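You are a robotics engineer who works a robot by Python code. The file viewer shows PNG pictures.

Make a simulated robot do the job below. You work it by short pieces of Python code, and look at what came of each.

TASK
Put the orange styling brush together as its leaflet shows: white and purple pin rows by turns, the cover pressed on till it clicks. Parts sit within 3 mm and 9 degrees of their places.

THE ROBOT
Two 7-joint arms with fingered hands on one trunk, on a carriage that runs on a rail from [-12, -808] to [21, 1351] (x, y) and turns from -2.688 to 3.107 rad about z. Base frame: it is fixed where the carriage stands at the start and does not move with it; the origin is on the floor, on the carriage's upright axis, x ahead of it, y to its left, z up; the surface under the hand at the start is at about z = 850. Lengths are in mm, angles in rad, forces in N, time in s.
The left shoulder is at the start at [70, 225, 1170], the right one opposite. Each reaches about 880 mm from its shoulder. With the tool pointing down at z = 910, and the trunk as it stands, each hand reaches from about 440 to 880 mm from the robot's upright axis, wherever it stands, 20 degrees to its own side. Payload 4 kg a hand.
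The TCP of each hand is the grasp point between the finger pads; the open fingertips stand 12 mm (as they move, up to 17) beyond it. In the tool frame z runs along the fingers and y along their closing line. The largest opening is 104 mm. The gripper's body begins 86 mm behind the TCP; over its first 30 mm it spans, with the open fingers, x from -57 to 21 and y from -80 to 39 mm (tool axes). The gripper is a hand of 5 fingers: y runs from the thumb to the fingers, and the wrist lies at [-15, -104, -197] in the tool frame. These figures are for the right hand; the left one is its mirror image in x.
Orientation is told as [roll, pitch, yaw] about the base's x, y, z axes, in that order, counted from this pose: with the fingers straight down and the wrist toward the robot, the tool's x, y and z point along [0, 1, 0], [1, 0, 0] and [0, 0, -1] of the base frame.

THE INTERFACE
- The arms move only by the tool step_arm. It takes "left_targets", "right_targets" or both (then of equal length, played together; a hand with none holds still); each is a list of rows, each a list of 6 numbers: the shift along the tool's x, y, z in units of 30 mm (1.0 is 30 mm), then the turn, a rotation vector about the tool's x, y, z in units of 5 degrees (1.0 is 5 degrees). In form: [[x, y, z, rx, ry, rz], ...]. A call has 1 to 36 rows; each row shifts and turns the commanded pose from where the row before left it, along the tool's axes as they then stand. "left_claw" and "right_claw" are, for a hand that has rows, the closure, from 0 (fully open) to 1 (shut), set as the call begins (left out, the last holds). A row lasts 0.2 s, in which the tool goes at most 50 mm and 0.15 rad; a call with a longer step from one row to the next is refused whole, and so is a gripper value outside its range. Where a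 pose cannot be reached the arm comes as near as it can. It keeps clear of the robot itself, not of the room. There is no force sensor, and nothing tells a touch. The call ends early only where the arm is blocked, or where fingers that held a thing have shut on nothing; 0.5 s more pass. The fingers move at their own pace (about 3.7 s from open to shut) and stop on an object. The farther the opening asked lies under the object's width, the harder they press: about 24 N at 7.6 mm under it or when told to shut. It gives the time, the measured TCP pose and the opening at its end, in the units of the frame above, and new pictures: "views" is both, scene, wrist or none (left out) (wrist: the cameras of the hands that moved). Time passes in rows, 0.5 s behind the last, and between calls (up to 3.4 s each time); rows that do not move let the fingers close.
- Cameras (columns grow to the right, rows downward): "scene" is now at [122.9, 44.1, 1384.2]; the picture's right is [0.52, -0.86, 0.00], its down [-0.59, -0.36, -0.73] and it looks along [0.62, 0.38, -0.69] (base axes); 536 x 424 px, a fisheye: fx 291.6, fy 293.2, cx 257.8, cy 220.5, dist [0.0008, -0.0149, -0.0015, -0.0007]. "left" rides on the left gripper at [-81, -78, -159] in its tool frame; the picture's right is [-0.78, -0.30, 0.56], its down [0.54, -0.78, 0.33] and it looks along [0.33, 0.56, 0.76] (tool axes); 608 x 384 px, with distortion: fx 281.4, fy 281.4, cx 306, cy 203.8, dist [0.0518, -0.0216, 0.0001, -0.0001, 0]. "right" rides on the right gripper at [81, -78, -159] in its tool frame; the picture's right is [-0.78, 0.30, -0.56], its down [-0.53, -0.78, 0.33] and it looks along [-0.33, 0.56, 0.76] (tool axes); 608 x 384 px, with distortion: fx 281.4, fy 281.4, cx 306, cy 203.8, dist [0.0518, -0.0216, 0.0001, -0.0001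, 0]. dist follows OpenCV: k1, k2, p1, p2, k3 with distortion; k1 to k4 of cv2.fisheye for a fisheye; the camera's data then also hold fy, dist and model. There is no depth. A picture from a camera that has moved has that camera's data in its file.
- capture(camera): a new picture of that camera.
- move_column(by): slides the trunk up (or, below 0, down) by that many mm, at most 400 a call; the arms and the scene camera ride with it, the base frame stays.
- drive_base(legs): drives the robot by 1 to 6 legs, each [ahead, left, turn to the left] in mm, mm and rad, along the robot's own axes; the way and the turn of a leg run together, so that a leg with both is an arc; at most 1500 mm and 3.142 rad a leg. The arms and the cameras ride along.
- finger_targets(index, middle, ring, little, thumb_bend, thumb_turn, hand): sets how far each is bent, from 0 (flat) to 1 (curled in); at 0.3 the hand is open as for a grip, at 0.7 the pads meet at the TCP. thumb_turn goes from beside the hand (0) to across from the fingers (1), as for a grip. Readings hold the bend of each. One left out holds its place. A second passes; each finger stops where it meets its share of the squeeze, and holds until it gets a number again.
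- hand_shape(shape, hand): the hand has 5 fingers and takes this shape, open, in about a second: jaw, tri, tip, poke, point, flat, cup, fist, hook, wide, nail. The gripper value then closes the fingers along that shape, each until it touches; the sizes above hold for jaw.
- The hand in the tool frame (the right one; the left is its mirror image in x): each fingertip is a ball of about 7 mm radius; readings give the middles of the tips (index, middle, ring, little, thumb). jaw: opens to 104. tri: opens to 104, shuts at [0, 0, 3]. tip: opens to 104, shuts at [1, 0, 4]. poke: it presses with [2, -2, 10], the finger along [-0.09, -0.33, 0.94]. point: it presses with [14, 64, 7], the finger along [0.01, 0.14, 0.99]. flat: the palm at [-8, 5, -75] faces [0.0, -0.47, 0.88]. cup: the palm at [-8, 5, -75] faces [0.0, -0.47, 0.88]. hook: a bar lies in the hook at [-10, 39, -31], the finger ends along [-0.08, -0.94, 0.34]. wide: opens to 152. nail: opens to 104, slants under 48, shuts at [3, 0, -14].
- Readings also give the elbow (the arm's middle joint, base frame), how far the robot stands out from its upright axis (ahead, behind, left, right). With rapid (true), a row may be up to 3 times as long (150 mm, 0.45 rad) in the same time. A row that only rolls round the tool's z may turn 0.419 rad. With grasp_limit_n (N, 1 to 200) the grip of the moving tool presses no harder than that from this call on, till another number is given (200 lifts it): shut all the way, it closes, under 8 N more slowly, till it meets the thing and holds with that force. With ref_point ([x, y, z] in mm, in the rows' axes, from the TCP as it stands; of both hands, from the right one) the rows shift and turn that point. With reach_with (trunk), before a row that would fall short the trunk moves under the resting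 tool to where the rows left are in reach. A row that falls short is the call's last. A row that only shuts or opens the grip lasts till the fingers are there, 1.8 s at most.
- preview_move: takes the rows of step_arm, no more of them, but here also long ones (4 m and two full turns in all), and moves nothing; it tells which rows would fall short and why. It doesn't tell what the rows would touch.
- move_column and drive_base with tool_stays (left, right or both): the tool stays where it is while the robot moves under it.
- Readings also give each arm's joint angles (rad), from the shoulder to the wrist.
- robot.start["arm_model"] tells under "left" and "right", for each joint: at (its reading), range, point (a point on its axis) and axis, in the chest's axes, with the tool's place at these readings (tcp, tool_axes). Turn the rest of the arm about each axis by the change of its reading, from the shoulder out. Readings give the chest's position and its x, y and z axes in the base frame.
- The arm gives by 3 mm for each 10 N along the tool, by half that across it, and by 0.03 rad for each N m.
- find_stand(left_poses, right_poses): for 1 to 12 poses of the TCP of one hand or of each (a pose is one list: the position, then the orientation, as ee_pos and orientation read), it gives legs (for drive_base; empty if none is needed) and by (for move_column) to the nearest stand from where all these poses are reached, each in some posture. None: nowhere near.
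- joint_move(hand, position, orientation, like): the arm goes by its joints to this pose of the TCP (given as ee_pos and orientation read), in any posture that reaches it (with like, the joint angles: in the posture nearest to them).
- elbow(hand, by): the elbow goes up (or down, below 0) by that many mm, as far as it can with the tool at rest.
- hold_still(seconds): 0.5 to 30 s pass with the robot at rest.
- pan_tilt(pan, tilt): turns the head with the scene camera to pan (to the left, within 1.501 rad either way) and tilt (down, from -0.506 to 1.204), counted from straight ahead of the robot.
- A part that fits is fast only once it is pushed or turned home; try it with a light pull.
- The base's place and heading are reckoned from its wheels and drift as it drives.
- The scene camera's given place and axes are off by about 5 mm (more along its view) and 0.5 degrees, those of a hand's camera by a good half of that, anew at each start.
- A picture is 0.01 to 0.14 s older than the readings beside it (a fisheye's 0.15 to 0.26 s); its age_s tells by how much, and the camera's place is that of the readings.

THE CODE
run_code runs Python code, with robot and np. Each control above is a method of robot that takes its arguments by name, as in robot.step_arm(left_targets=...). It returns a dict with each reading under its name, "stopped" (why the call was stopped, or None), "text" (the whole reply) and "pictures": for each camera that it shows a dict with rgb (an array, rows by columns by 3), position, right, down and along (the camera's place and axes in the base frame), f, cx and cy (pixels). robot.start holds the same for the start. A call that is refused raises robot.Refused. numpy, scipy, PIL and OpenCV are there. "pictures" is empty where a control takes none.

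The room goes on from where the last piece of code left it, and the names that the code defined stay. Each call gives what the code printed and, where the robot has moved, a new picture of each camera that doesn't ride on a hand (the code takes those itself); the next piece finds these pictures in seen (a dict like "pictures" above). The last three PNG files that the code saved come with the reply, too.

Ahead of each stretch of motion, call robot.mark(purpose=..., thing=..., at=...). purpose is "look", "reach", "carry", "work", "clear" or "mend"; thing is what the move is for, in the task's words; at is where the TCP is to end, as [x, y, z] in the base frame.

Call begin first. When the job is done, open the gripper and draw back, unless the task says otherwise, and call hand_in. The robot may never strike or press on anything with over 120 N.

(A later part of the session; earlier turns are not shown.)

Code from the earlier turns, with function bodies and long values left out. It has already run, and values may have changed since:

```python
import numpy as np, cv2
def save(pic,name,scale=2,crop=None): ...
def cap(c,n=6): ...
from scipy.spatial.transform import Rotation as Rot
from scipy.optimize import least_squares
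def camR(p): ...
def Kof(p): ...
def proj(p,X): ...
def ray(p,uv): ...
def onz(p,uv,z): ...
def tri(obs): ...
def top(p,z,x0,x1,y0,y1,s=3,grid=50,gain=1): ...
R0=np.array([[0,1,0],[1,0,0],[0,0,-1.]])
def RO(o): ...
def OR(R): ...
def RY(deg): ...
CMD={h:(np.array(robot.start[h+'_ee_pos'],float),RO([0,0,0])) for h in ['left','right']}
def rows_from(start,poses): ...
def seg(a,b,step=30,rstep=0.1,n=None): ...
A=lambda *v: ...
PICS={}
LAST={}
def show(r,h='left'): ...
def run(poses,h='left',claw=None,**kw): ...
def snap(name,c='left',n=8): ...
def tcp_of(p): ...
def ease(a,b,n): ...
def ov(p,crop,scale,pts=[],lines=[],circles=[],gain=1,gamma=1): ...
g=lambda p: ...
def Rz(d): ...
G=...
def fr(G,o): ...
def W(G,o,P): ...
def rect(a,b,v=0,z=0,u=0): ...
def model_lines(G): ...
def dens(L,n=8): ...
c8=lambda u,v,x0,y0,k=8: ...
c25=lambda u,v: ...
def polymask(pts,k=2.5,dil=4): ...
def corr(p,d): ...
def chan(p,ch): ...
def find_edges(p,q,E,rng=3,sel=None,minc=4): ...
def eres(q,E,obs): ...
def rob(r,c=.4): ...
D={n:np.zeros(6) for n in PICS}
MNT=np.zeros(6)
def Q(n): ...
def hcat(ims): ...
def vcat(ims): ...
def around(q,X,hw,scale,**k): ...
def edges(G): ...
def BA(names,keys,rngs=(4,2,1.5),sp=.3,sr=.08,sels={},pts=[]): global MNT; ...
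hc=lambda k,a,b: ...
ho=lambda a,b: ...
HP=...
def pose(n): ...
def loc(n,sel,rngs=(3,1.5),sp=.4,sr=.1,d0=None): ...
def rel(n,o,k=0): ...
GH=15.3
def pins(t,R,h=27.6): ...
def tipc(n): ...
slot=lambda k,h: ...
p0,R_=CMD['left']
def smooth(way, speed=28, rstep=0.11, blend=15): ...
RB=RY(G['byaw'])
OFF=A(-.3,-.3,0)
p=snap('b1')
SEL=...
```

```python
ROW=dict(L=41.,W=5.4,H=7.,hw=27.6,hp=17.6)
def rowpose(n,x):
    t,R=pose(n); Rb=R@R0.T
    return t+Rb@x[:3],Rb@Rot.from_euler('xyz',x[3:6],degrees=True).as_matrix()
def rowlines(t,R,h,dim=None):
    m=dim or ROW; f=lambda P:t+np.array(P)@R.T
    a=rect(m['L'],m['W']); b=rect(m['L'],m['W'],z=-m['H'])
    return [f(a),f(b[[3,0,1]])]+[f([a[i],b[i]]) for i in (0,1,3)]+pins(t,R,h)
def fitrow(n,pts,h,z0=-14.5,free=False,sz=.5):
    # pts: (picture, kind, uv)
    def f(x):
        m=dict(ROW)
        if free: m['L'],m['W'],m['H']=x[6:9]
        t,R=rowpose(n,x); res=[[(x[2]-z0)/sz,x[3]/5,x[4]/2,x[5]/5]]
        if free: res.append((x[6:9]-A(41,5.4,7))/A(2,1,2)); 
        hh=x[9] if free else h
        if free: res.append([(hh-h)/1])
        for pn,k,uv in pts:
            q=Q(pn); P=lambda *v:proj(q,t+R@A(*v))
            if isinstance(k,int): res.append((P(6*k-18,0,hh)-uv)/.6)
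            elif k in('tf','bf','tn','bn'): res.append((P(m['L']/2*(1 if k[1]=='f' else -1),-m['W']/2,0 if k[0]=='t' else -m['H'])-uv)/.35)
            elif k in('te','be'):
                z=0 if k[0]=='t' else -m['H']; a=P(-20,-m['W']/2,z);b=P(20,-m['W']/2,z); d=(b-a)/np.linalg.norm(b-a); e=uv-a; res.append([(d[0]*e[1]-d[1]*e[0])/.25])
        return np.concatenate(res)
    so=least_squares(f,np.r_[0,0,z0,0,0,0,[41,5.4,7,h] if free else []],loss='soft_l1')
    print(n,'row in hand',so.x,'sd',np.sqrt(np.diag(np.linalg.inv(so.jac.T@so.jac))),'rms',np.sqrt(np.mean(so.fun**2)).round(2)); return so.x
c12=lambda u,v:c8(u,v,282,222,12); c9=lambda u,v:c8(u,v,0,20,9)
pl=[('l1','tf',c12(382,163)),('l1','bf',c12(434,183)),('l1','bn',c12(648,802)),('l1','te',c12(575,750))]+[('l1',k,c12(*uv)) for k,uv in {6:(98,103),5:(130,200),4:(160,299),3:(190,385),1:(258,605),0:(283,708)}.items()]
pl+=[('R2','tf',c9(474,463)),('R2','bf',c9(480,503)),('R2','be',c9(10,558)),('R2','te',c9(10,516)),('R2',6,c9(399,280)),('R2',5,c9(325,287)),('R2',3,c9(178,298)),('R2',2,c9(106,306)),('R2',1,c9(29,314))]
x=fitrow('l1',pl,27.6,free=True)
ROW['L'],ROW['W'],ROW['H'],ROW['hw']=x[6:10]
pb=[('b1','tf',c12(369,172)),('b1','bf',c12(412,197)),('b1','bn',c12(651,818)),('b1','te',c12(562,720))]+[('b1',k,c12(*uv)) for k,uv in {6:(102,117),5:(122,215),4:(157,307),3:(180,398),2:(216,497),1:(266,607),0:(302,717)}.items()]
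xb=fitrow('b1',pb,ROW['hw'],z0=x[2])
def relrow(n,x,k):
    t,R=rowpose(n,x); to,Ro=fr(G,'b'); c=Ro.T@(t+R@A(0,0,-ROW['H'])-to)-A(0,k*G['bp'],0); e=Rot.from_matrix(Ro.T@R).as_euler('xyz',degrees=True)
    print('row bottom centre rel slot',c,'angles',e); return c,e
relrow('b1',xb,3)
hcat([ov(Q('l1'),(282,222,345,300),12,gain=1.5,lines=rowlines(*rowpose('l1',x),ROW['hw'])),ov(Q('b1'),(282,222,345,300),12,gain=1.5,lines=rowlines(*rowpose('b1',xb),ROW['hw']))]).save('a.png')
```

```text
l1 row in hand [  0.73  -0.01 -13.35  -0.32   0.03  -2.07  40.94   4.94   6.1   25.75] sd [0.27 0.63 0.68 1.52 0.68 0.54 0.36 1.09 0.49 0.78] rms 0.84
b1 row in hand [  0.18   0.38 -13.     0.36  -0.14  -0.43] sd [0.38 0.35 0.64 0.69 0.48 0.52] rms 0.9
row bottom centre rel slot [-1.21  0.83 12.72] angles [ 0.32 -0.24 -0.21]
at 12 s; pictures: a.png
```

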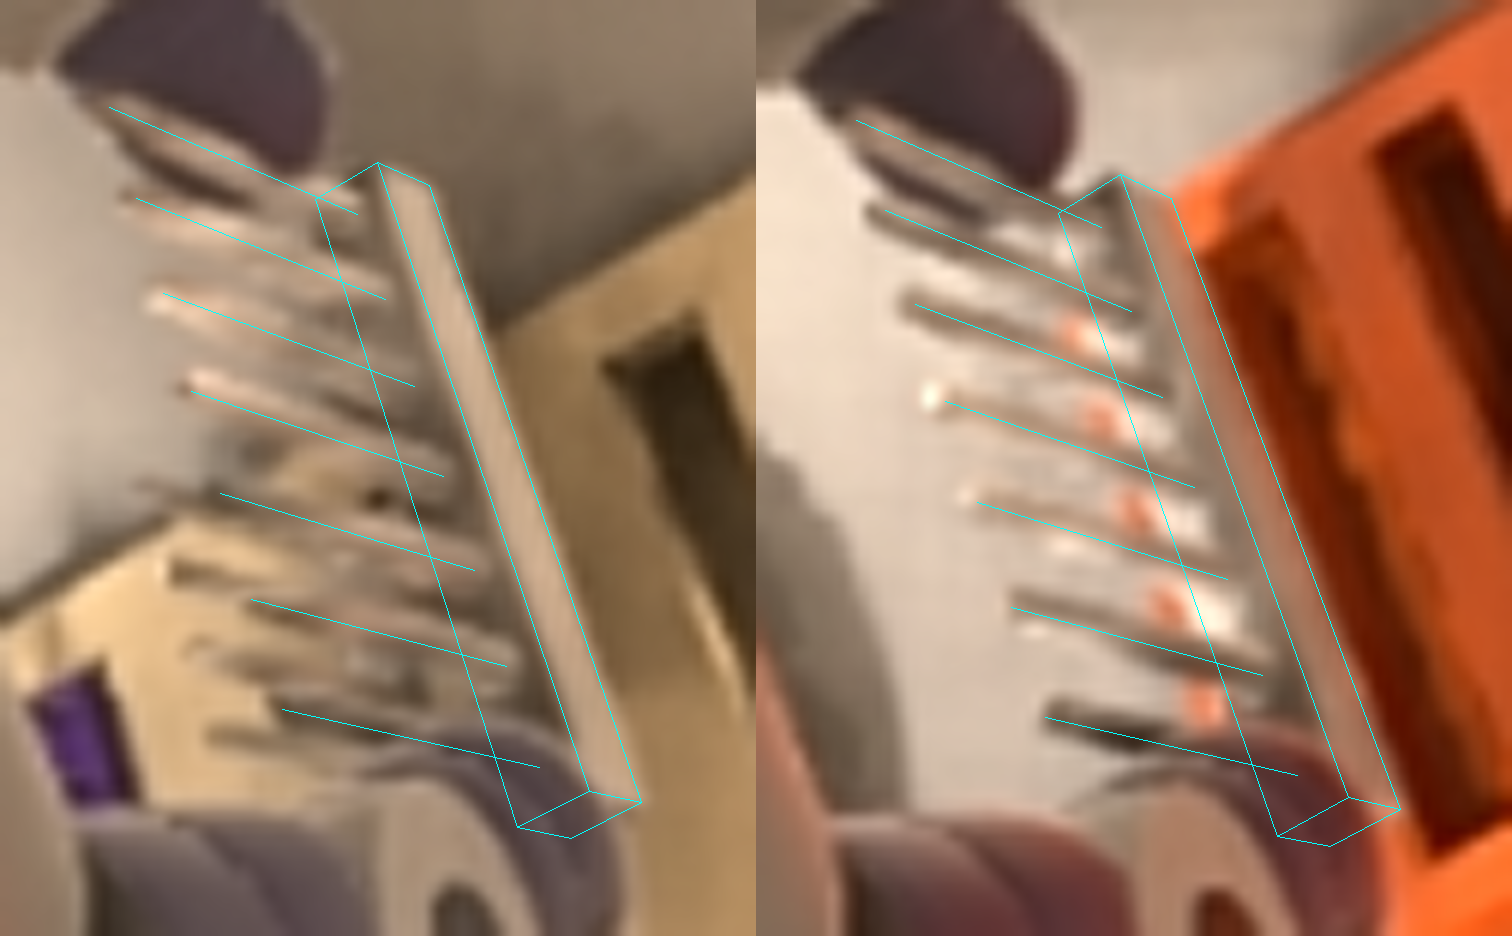

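```python
def shift(d,dyaw=0,o='b',base=None):
    p,R=base or CMD['left']; return (p+fr(G,o)[1]@np.array(d,float),Rz(dyaw)@R)
a=shift([1.2,-.7,-5],.1); b=shift([1.2,-.7,-10.5],.1)
r=run([a,shift([1.2,-.7,-9],.1),b])
bsel=lambda ks:(lambda n:n.startswith('bb') or any(n.startswith('bs%d_'%k) for k in ks))
p=snap('b1b'); loc('b1b',bsel(range(-3,3)),d0=D['b1']); relrow('b1b',xb,3)
def vrow(n,x,h,k,crop=(282,222,345,300)):
    return hcat([ov(Q(n),crop,12,gain=1.5),ov(Q(n),crop,12,gain=1.5,lines=rowlines(*rowpose(n,x),h)+[W(G,'b',rect(G['bL'],G['bW'],k*G['bp']))])])
vrow('b1b',xb,ROW['hw'],3).save('a.png')
ov(Q('b1b'),(380,150,480,240),12,gain=2.2,lines=[W(G,'b',[[G['bL']/2,k*G['bp']-3.5,-d],[G['bL']/2,k*G['bp']+3.5,-d]]) for k,d in ((-3,5),(-2,6),(-1,7))]).save('b.png')
```

```text
t 13.1 stopped None | pos [499.1, 500.2, 884.1] cmd [499.83 500.4  884.49] | ori [0.  0.  6.7] cmd [0.   0.   6.65] | gap 34.8
   tips [[0.6, 24.3, 3.6], [9.4, -2.2, -59.1], [25.2, -4.6, -65.8], [37.7, -4.8, -69.1], [0.1, -25.3, 2.5]] bend [0.57, 1.0, 1.0, 1.0, 0.57, 1.0] chest [-0.3, -0.2, 1169.6]
b1b D [ 0.65 -0.4  -0.65  0.07  0.06 -0.  ] 478 med 0.11 tcp [499.28 500.45 884.23] [-0.1  -0.03  6.61] tcp-cmd [-0.55  0.05 -0.26]
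row bottom centre rel slot [ 0.24 -0.73  1.87] angles [ 0.26 -0.18 -0.19]
at 13 s; pictures: scene, a.png, b.png
```

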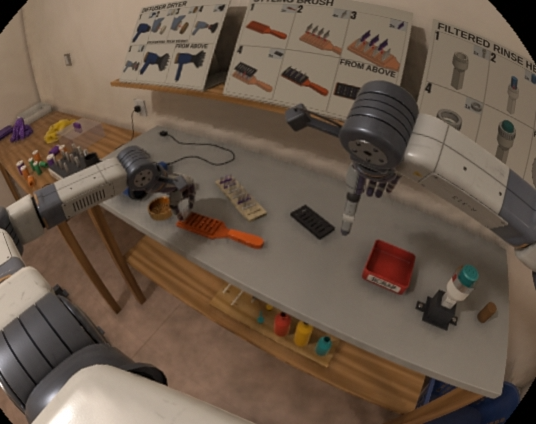

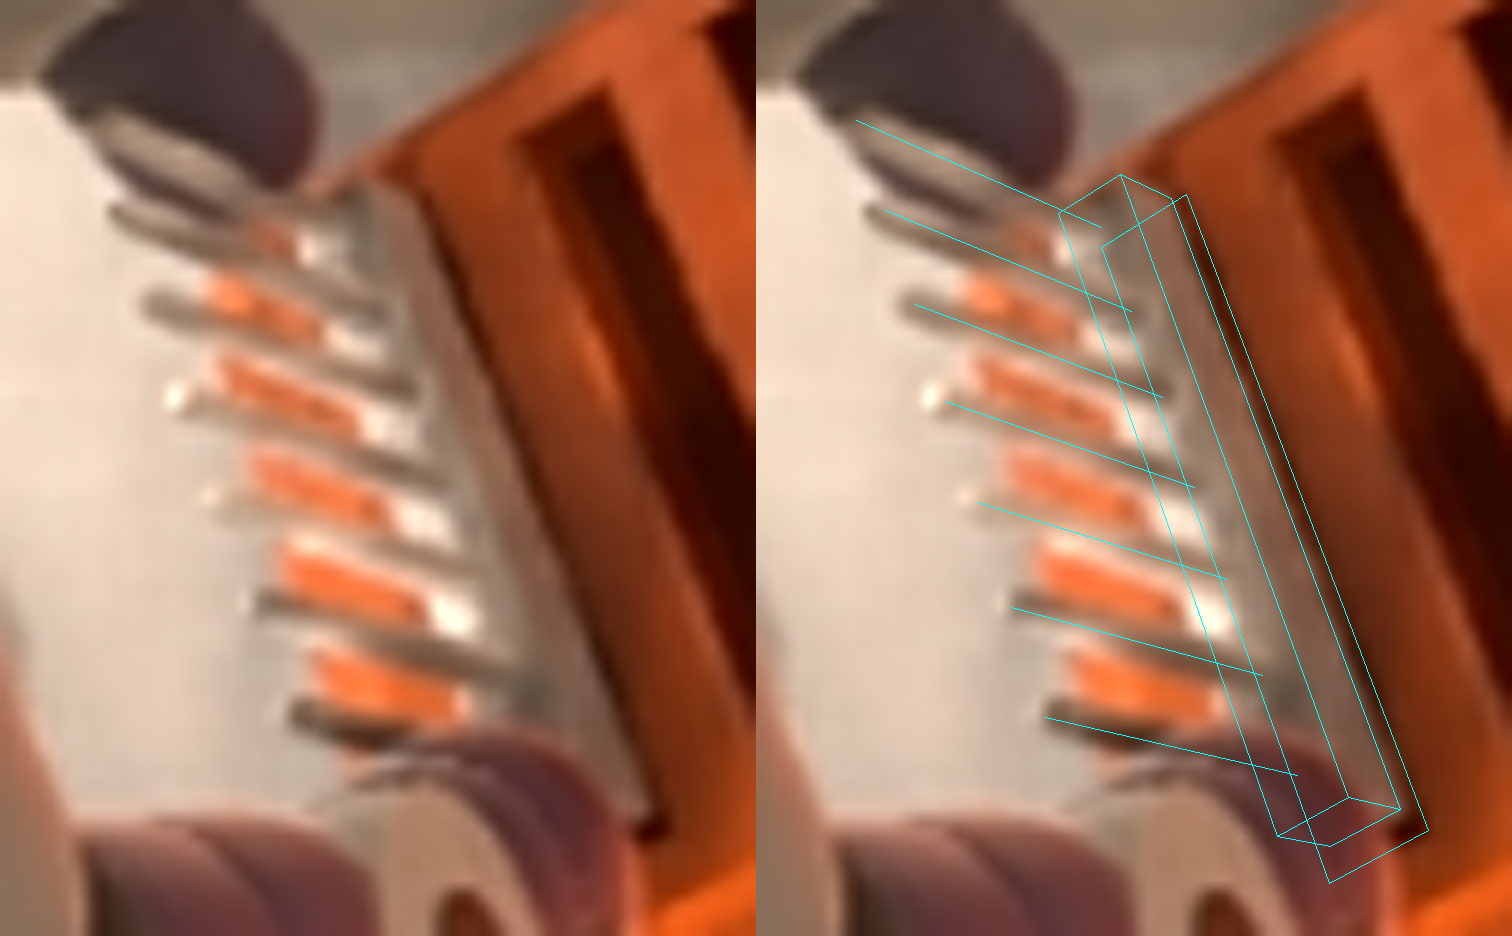

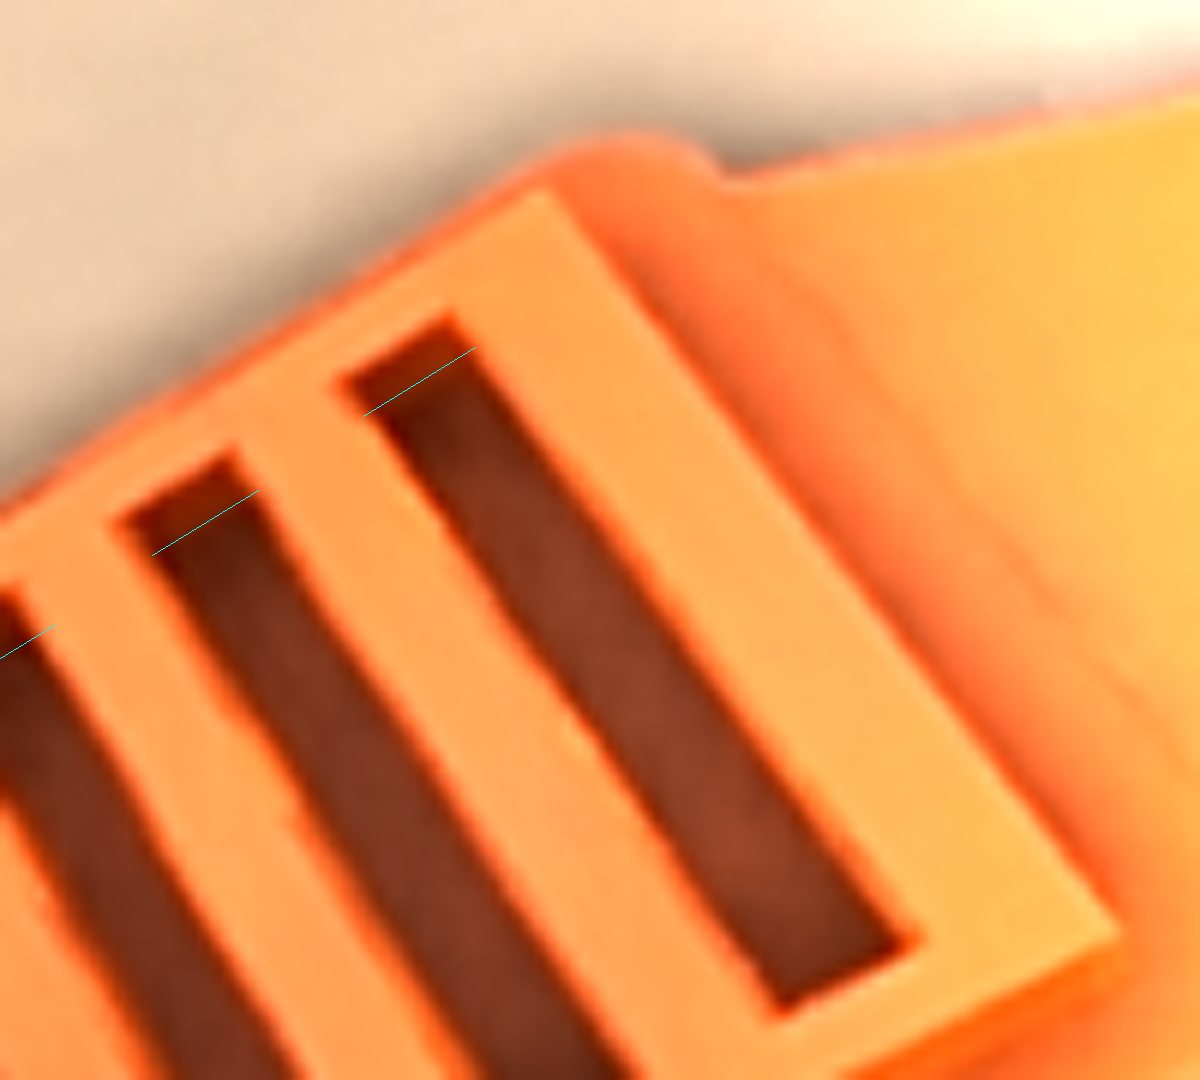

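```python
r=run([shift([-.1,.55,z],.1) for z in (-1,-3.5,-6,-8)])
p=snap('b1c'); loc('b1c',bsel(range(-3,3)),d0=D['b1b']); relrow('b1c',xb,3)
vrow('b1c',xb,ROW['hw'],3).save('a.png')
```

```text
t 14.1 stopped None | pos [499.7, 499.5, 877.8] cmd [499.67 500.94 876.49] | ori [-0.11  0.    6.7 ] cmd [0.   0.   6.75] | gap 34.8
   tips [[0.6, 24.3, 3.6], [9.4, -2.2, -59.1], [25.2, -4.6, -65.8], [37.7, -4.8, -69.1], [0.1, -25.3, 2.5]] bend [0.57, 1.0, 1.0, 1.0, 0.57, 1.0] chest [-0.4, -0.2, 1169.6]
b1c D [-0.65  1.37  0.46  0.01  0.   -0.08] 480 med 0.14 tcp [498.93 500.18 877.22] [-0.17  0.01  6.7 ] tcp-cmd [-0.74 -0.76  0.73]
row bottom centre rel slot [-0.16 -0.98 -5.14] angles [ 0.19 -0.13 -0.1 ]
at 14 s; pictures: scene, a.png
```

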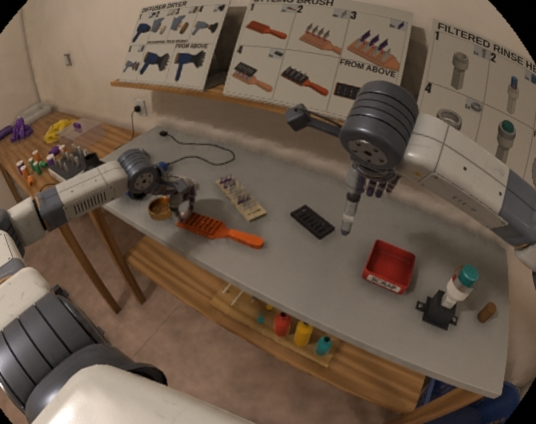

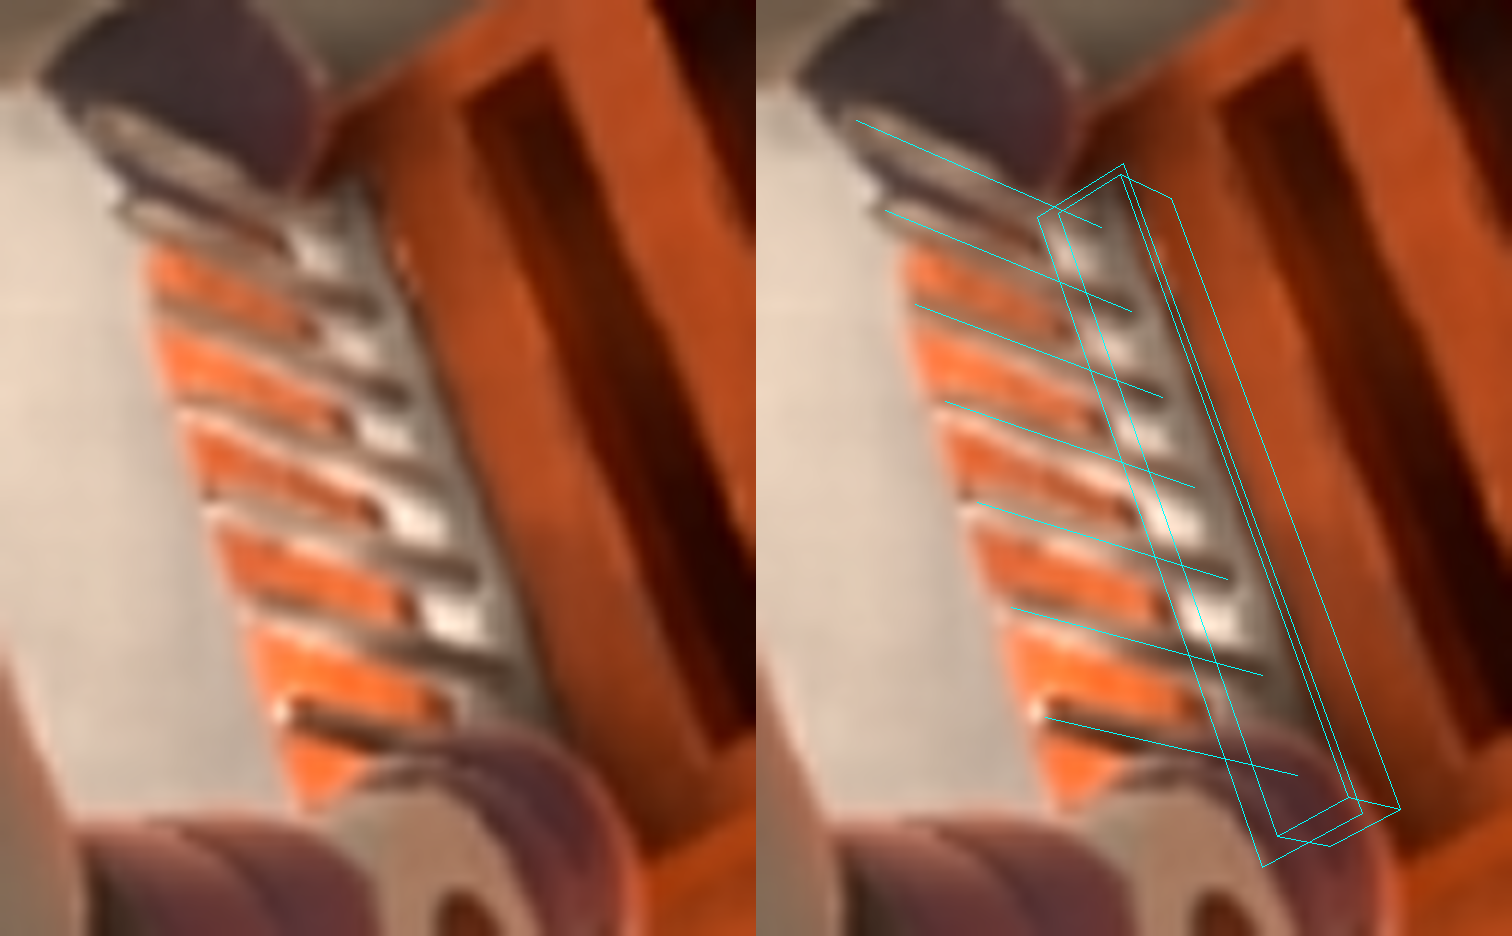

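```python
hsel=lambda n:n[0]=='h'
def loc2(n,ks,d0=None,extra=hsel,upd=True):
    # camera from holder+body with the body's planar pose free
    p=PICS[n]; x=np.r_[D.get(n,np.zeros(6)) if d0 is None else d0,0,0,0]
    def gg(x):
        g=dict(G); g['bx']+=x[6];g['by']+=x[7];g['byaw']+=x[8]; return g
    for rng in (3,1.5):
        ob=find_edges(p,corr(corr(p,x[:6]),MNT),edges(gg(x)),rng,lambda m:extra(m) or bsel(ks)(m))
        so=least_squares(lambda x:np.r_[x/A(.7,.7,.7,.1,.1,.1,3,3,2),rob(eres(corr(corr(p,x[:6]),MNT),edges(gg(x)),ob))/.6],x); x=so.x
    print(n,'D',x[:6],'body moved',x[6:],'sd',np.sqrt(np.diag(np.linalg.inv(so.jac.T@so.jac)))[6:]); return x
for n in ('b1','b1b','b1c'): loc2(n,range(-3,3))
robot.mark(purpose='work',thing='first white pin row',at=[float(v) for v in shift([0,.6,-1.3])[0]])
r=run([shift([0,.6,-1.3])])
p=snap('b1d'); loc('b1d',lambda n:hsel(n) or bsel(range(-3,3))(n),sp=.8); relrow('b1d',xb,3); loc2('b1d',range(-3,3))
vrow('b1d',xb,ROW['hw'],3).save('a.png')
```

```text
b1 D [ 0.46 -0.26 -1.14  0.02  0.    0.04] body moved [ 0.07 -0.19  0.04] sd [0.14 0.17 0.09]
b1b D [ 0.78 -0.51 -0.63 -0.02  0.    0.03] body moved [ 0.04 -0.12  0.01] sd [0.13 0.16 0.09]
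b1c D [-0.51  0.97  0.5   0.   -0.12 -0.01] body moved [ 0.35 -0.24 -0.18] sd [0.14 0.17 0.09]
t 14.6 stopped None | pos [499.9, 500.5, 877.5] cmd [499.6  501.54 875.19] | ori [-0.11 -0.11  6.59] cmd [0.   0.   6.75] | gap 34.8
   tips [[0.6, 24.3, 3.6], [9.4, -2.2, -59.1], [25.2, -4.6, -65.8], [37.7, -4.8, -69.1], [0.1, -25.3, 2.5]] bend [0.57, 1.0, 1.0, 1.0, 0.57, 1.0] chest [-0.6, -0.4, 1169.7]
b1d D [ 0.75  0.46 -0.1   0.04  0.03  0.05] 835 med 0.14 tcp [498.78 500.68 876.28] [-0.1  -0.14  6.62] tcp-cmd [-0.83 -0.85  1.1 ]
row bottom centre rel slot [-0.2  -0.45 -6.07] angles [ 0.25 -0.29 -0.18]
b1d D [ 0.88  0.21  0.01 -0.03 -0.03  0.07] body moved [ 0.28 -0.18 -0.1 ] sd [0.14 0.17 0.09]
at 15 s; pictures: scene, a.png
```

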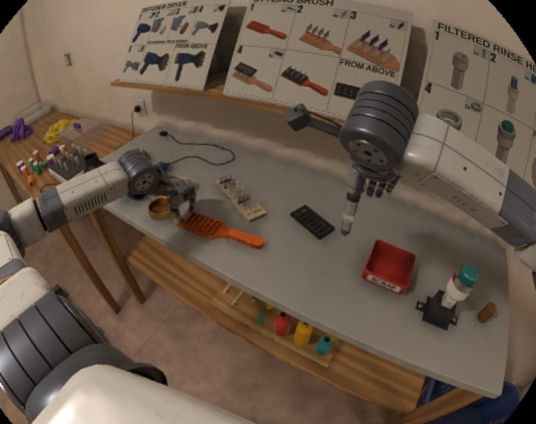

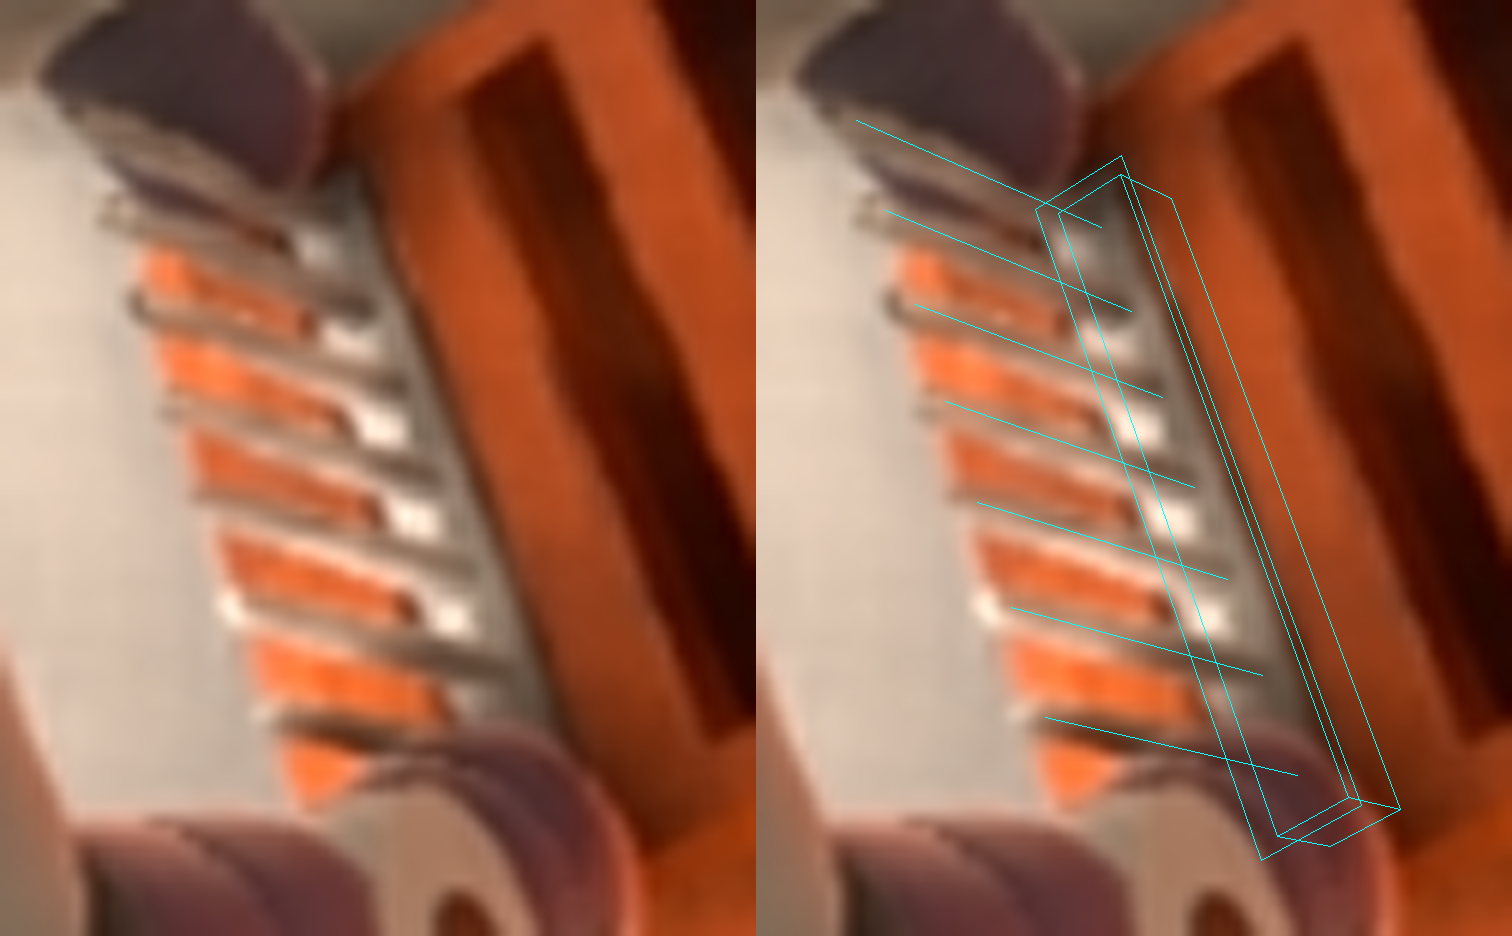

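```python
fl=lambda v:[float(x) for x in v]
def release(thing,name,ks,up=30):
    robot.mark(purpose='clear',thing=thing,at=fl(shift([0,0,up])[0]))
    run([CMD['left']],claw=0.5)
    run([shift([0,0,z*up]) for z in (.15,.5,.85,1)])
    snap(name); loc(name,lambda n:hsel(n) or bsel(ks)(n),sp=.8); loc2(name,ks)
release('first white pin row','r1',range(-3,3))
def seated(ks): 
    L=[]
    for k in ks: L+=pins(slot(k,0),fr(G,'b')[1],ROW['hw'] if k%2 else ROW['hw']-10)+[W(G,'b',rect(G['bL'],G['bW'],k*G['bp']))]
    return L
cr=(300,240,370,315)
hcat([ov(Q('r1'),cr,11,gain=1.4),ov(Q('r1'),cr,11,gain=1.4,lines=seated([3]))]).save('a.png')
```

```text
t 16.1 stopped None | pos [498.0, 500.7, 875.6] cmd [499.6  501.54 875.19] | ori [-0.11  0.06  6.7 ] cmd [0.   0.   6.75] | gap 52.3
   tips [[1.3, 32.8, 4.3], [9.1, -4.3, -47.8], [25.0, -6.9, -56.1], [35.7, -8.3, -62.1], [0.2, -33.4, 3.8]] bend [0.5, 0.93, 0.95, 0.97, 0.5, 1.0] chest [-0.3, -0.2, 1169.6]
t 17.2 stopped None | pos [498.9, 503.5, 905.0] cmd [499.6  501.54 905.19] | ori [-0.06  0.06  6.7 ] cmd [0.   0.   6.75] | gap 52.3
   tips [[1.3, 32.8, 4.3], [9.2, -4.0, -46.7], [25.0, -6.9, -56.1], [35.7, -8.3, -62.1], [0.2, -33.4, 3.8]] bend [0.5, 0.93, 0.95, 0.96, 0.5, 1.0] chest [-0.3, -0.2, 1169.6]
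r1 D [ 0.59  2.27 -0.52  0.    0.04 -0.  ] 797 med 0.13 tcp [498.78 501.7  905.03] [-0.03 -0.05  6.64] tcp-cmd [-0.82  0.17 -0.16]
r1 D [ 0.73  2.04 -0.43 -0.06 -0.01  0.01] body moved [ 0.28 -0.16 -0.17] sd [0.15 0.17 0.1 ]
at 17 s; pictures: scene, a.png
```

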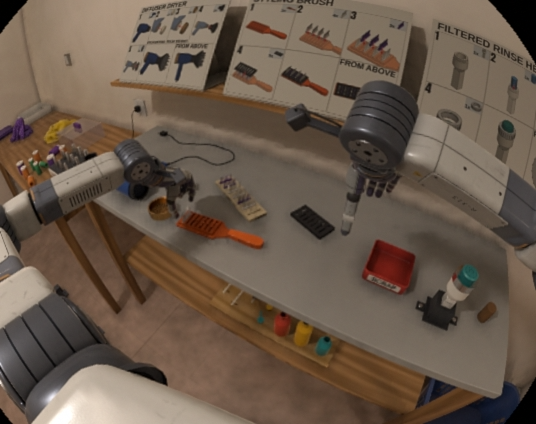

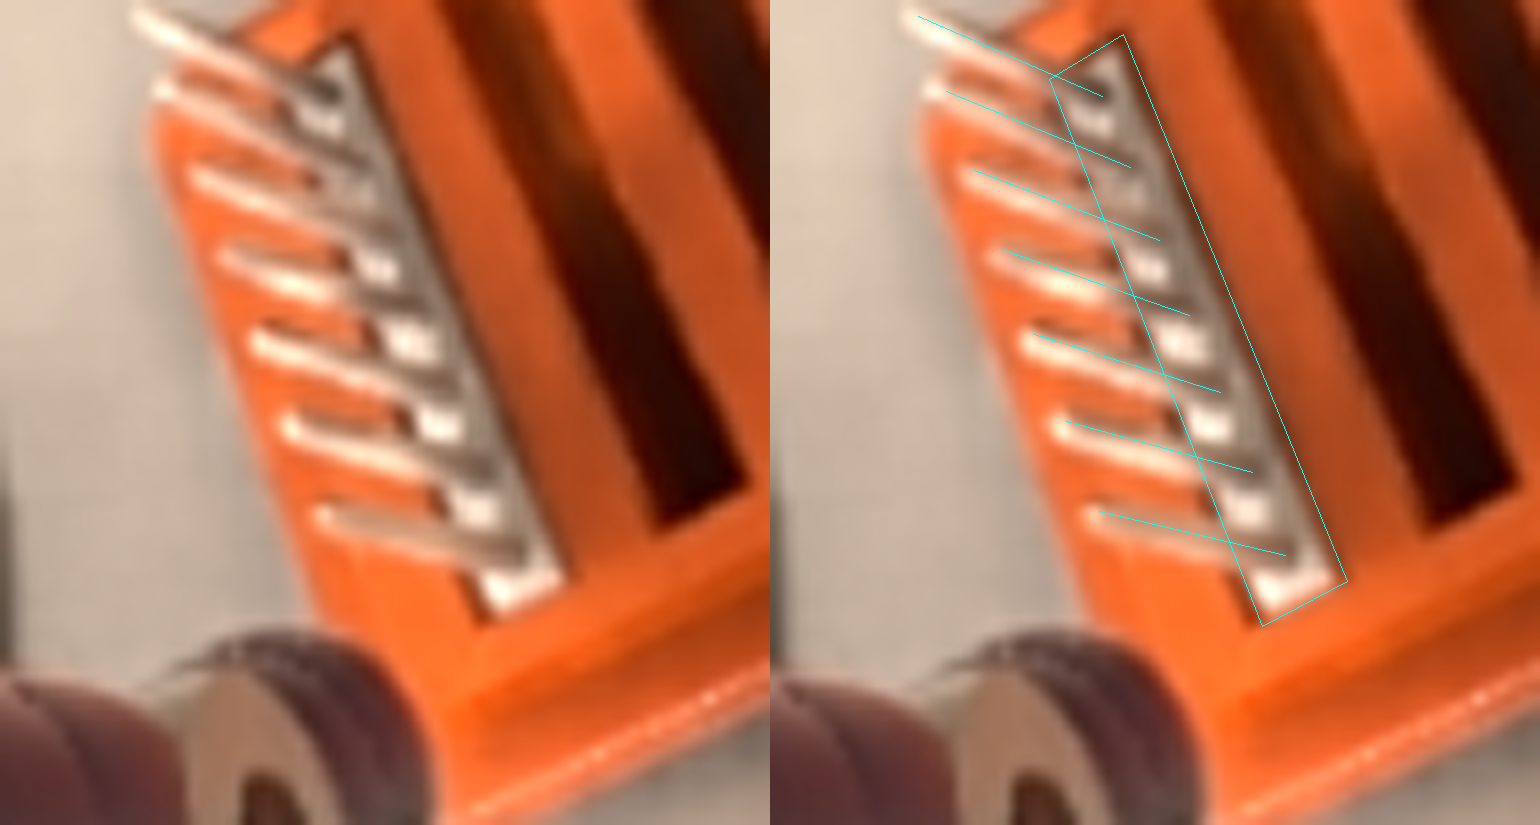

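```python
OFF=A(-.7,-.3,0)
def dcmd(n):
    p=PICS[n]; t,R=p['cmd']
    def f(d):
        a,B=tcp_of(corr(p,d)); return np.r_[a-(t+OFF),np.degrees(Rot.from_matrix(R.T@B).as_rotvec())*.5,d[3:]*.5]
    return least_squares(f,np.zeros(6)).x
def L_(n,sel): return loc(n,sel,sp=.8,sr=.12,d0=dcmd(n))
RH=RY(G['hyaw']); RB=RY(G['byaw'])
hold=lambda k,h:W(G,'h',[0,k*G['hp'],h])
def reach(k,thing,name,gh=GH,dv=0):
    tg=hold(k,gh)+fr(G,'h')[1]@A(0,dv,0)-OFF
    robot.mark(purpose='reach',thing=thing,at=fl(tg))
    run(smooth([CMD['left'],(A(tg[0],tg[1],916),RH),(tg,RH)],blend=16))
    snap(name); L_(name,lambda n:n[0] in 'hc'); rel(name,'h',k)
    ov(Q(name),(250,190,400,340),8,lines=[W(G,'h',rect(G['hL'],G['hW'],j*G['hp'])) for j in range(-3,k+1)]+pins(hold(k,0),fr(G,'h')[1],27.6 if k in(-2,0,1) else 17.6),circles=tipc(name),gain=1.5).save('a.png')
reach(-2,'second white pin row','g2')
```

```text
t 20.0 stopped None | pos [624.0, 380.5, 874.8] cmd [623.94 381.   875.88] | ori [ -0.23  -0.11 -26.87] cmd [  0.     0.   -27.11] | gap 52.3
   tips [[1.3, 32.8, 4.3], [9.2, -4.0, -46.7], [25.0, -6.9, -56.1], [35.7, -8.3, -62.1], [0.2, -33.4, 3.8]] bend [0.5, 0.93, 0.95, 0.96, 0.5, 1.0] chest [-0.3, -0.2, 1169.7]
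g2 D [ 1.16 -0.12 -1.21  0.01 -0.06 -0.02] 354 med 0.1 tcp [622.91 381.02 875.24] [ -0.15  -0.11 -26.94] tcp-cmd [-1.03  0.03 -0.64]
rel to h -2 [-0.45  0.14 14.66] [-0.15 -0.11  0.17]
at 20 s; pictures: scene, a.png
```

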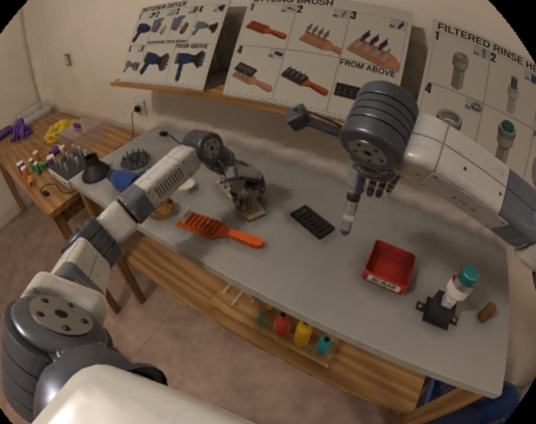

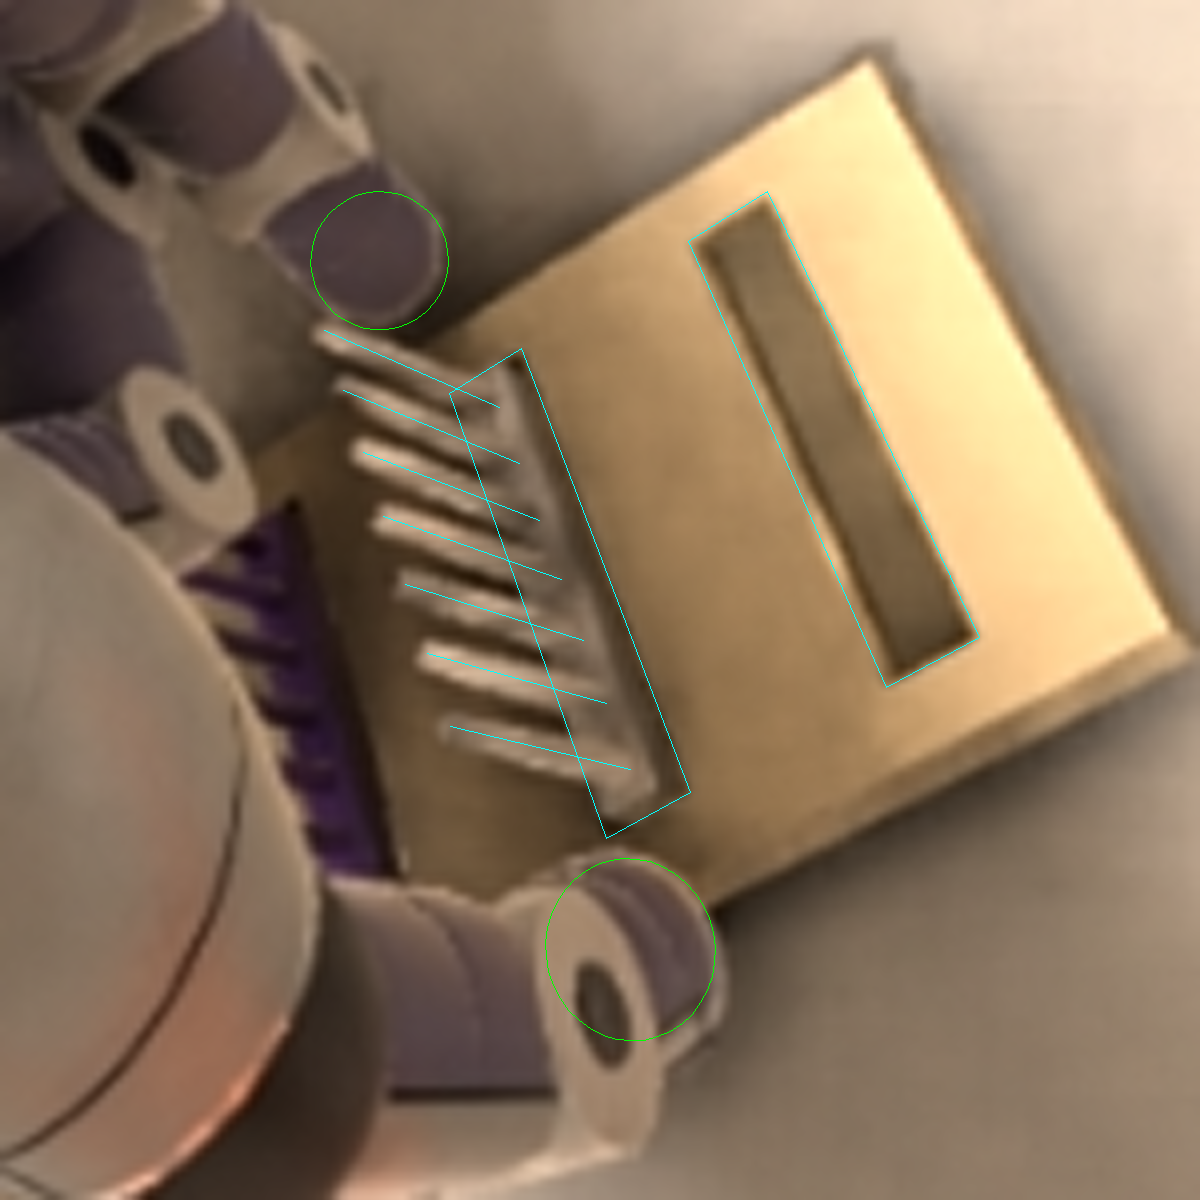

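```python
def carry(k,thing,name,ks,hover=25.5,zt=920):
    r=run([CMD['left']],claw=1.0,grasp_limit_n=6)
    snap(name+'g')
    if not 32<r['left_finger_gap']<39:
        print('gap odd, not lifting'); ov(corr(PICS[name+'g'],MNT),(250,190,400,340),8,gain=1.5).save('a.png'); return
    tg=slot(k,hover)-OFF-fr(G,'b')[1]@A(.3,.2,0)
    robot.mark(purpose='carry',thing=thing,at=fl(slot(k,13.5)))
    p0,R_=CMD['left']
    run(smooth([CMD['left'],(A(p0[0],p0[1],zt),R_),(A(tg[0],tg[1],zt+4),RB),(tg,RB)],blend=16,speed=26))
    snap(name); L_(name,lambda n:hsel(n) or bsel(ks)(n)); rel(name,'b',k); loc2(name,ks)
    vrow(name,XN,ROW['hw'] if k%2 else ROW['hw']-10,k).save('a.png')
XN=A(.3,.2,-13.2,0,0,0)
carry(1,'second white pin row','b2',range(-3,1))
```

```text
t 21.8 stopped None | pos [624.2, 381.9, 876.8] cmd [623.94 381.   875.88] | ori [ -0.06   0.   -26.99] cmd [  0.     0.   -27.11] | gap 33.6
   tips [[-0.4, 23.8, 3.5], [8.9, -3.5, -52.4], [24.9, -7.0, -61.3], [36.3, -7.2, -66.2], [0.4, -24.9, 3.0]] bend [0.57, 0.97, 0.99, 1.0, 0.57, 1.0] chest [-0.4, -0.2, 1169.7]
t 23.1 stopped stopped in row 5 (left hand): the held thing left the tool; the commanded pose is now the measured one | pos [611.3, 390.6, 919.1] cmd [502.66 473.69 888.76] | ori [ -0.17  -0.29 -24.01] cmd [0.   0.   6.37] | gap 13.8
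   tips [[-0.5, 13.8, 3.7], [7.7, -4.3, -47.8], [25.9, -7.6, -55.6], [36.3, -7.6, -61.9], [-0.3, -16.6, 2.6]] bend [0.64, 0.93, 0.95, 0.96, 0.64, 1.0] chest [-0.9, 0.2, 1169.7]
clock: 23.1
left_ee_pos: [611.3, 390.6, 919.1]
left_orientation: [-0.003, -0.005, -0.419]
left_finger_gap: 13.8
left_shape: tip
left_bend: [0.64, 0.93, 0.95, 0.96, 0.64, 1.0]
left_fingertips: [[-0.5, 13.8, 3.7], [7.7, -4.3, -47.8], [25.9, -7.6, -55.6], [36.3, -7.6, -61.9], [-0.3, -16.6, 2.6]]
left_joint angles: [0.709, 0.944, -0.428, 1.52, 1.192, -1.255, -0.202]
left_elbow: [216.2, 495.3, 1023.7]
right_ee_pos: [511.5, 90.6, 1069.3]
right_orientation: [-0.001, -0.001, 0.001]
right_finger_gap: 103.6
right_shape: jaw
right_bend: [0.3, 0.3, 0.3, 0.3, 0.3, 0.97]
right_fingertips: [[6.2, 58.6, 3.4], [-10.7, 58.8, 3.5], [-27.2, 58.3, 0.0], [-42.5, 57.1, -18.5], [-0.1, -59.1, 2.1]]
right_joint angles: [1.637, 0.093, -1.349, 1.712, -2.133, 1.782, -1.649]
right_elbow: [409.2, -234.7, 1195.9]
left joints allow a turn about the tool's z of: [1.571, -1.745]
trunk travel left (down, up): [-665.0, 275.0]
robot x, y, heading: [-2.4, -1.3, 0.0]
stands out: [661.0, 228.0, 1573.0, 1030.0]
chest position: [-0.9, 0.2, 1169.7]
chest axes: [[1.0, 0.0, 0.0006], [0.0, 1.0, -0.0004], [-0.0006, 0.0004, 1.0]]
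head pan, tilt: [0.545, 0.757]
stopped in row 5 (left hand): the held thing left the tool; the commanded pose is now the measured one
b2 D [ 24.89 131.42 -36.37  -8.52  -5.05 -11.52] 53 med 0.66 tcp [502.2  473.36 889.03] [-0.04 -0.08 -8.81] tcp-cmd [-0.45 -0.32  0.27]
rel to b 1 [-0.06 -0.25 25.77] [ -0.04  -0.08 -15.18]
b2 D [-0.61  0.21 -0.21 -0.01 -0.01  0.01] body moved [ 0.02 -0.07  0.  ] sd [3. 3. 2.]
at 23 s; pictures: scene, a.png
```

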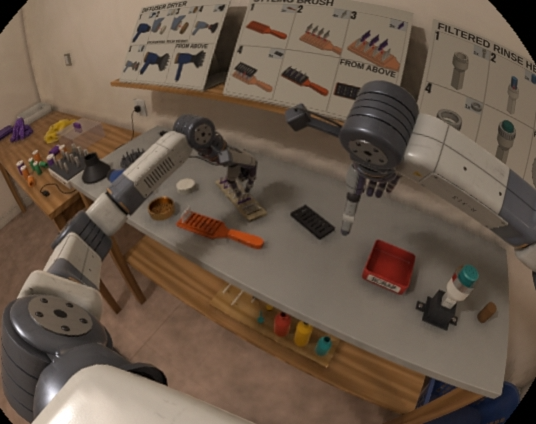

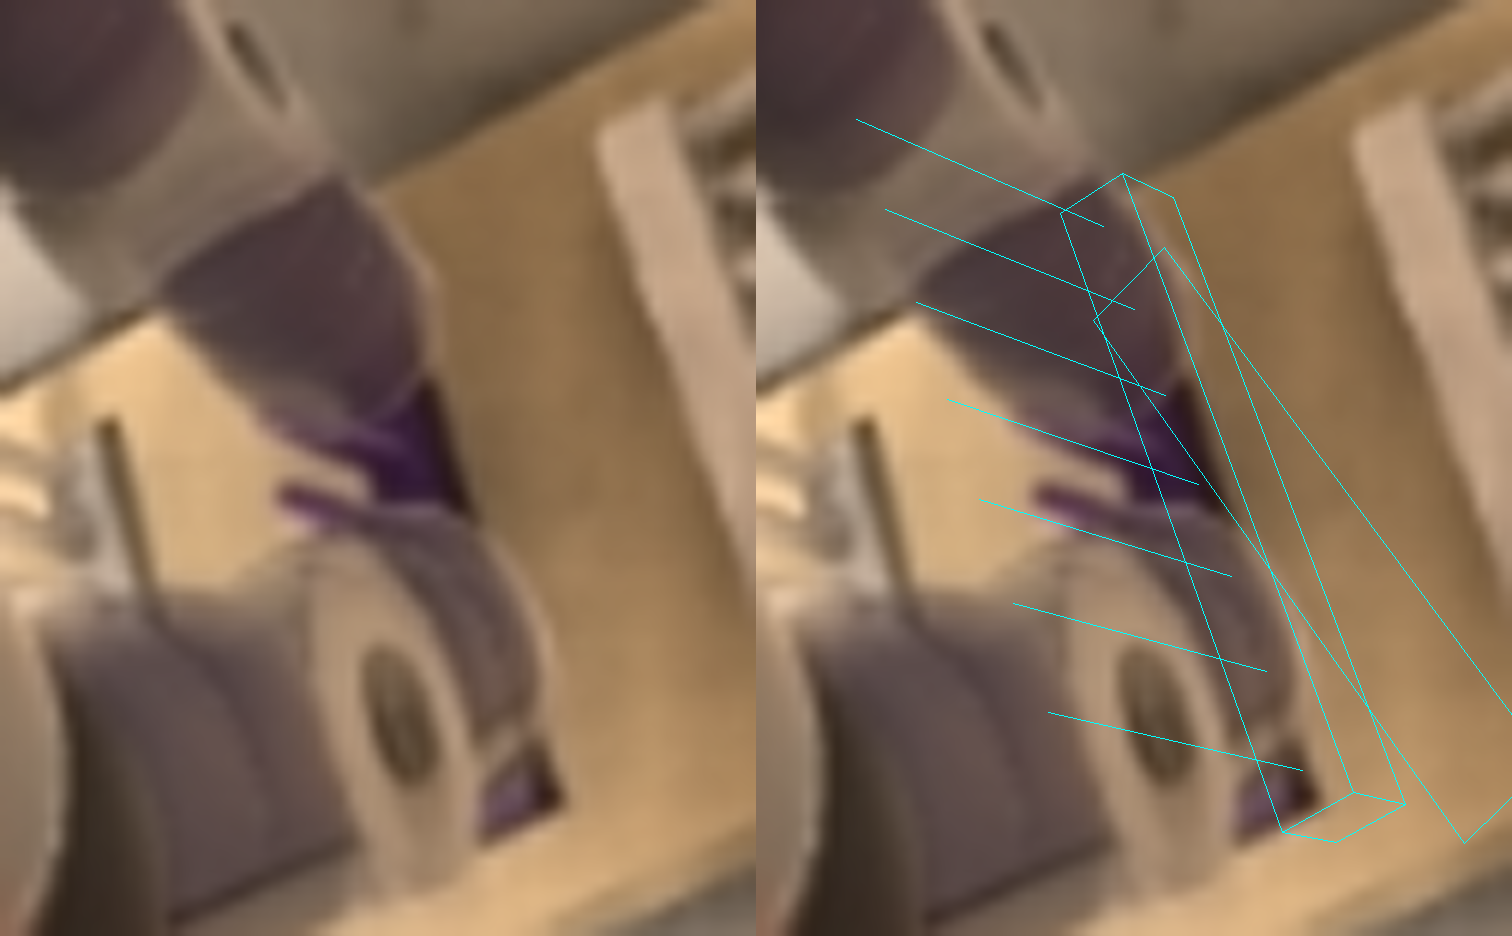

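```python
r=LAST['r']; CMD['left']=(np.array(r['left_ee_pos']),RO(r['left_orientation']))
_run=run
def run(poses,h='left',claw=None,**kw):
    r=_run(poses,h,claw,**kw)
    if r['stopped']:
        CMD[h]=(np.array(r[h+'_ee_pos']),RO(r[h+'_orientation'])); raise RuntimeError('stopped')
    return r
snap('x1'); L_('x1',lambda n:n[0]=='c' or n[:2] in('ht','hb') or n.startswith('hs3') or n.startswith('hs2') or n.startswith('hs0'))
ov(Q('x1'),(250,190,430,340),8,gain=1.4).save('a.png')
L_('b2g',lambda n:n[0] in 'hc'); rel('b2g','h',-2)
cr=(275,215,350,310)
hcat([ov(Q('g1c'),cr,10,gain=1.5,lines=pins(hold(-3,0),fr(G,'h')[1])),ov(Q('b2g'),cr,10,gain=1.5,lines=pins(hold(-2,0),fr(G,'h')[1]))]).save('b.png')
snap('R3','right'); D['R3']=D['R0'].copy(); ov(Q('R3'),(0,20,110,140),9,gain=1.5).save('c.png')
```

```text
x1 D [ 1.19 -0.8  -0.54  0.01 -0.   -0.13] 275 med 0.1 tcp [610.23 390.99 919.12] [ -0.13  -0.21 -23.91] tcp-cmd [-1.07  0.39  0.02]
b2g D [ 1.21 -0.11 -1.17 -0.01 -0.07 -0.03] 353 med 0.1 tcp [622.79 380.9  875.79] [ -0.11  -0.13 -26.88] tcp-cmd [-1.16 -0.09 -0.09]
rel to h -2 [-0.5  -0.02 15.21] [-0.11 -0.13  0.23]
at 23 s; pictures: a.png, b.png, c.png
```

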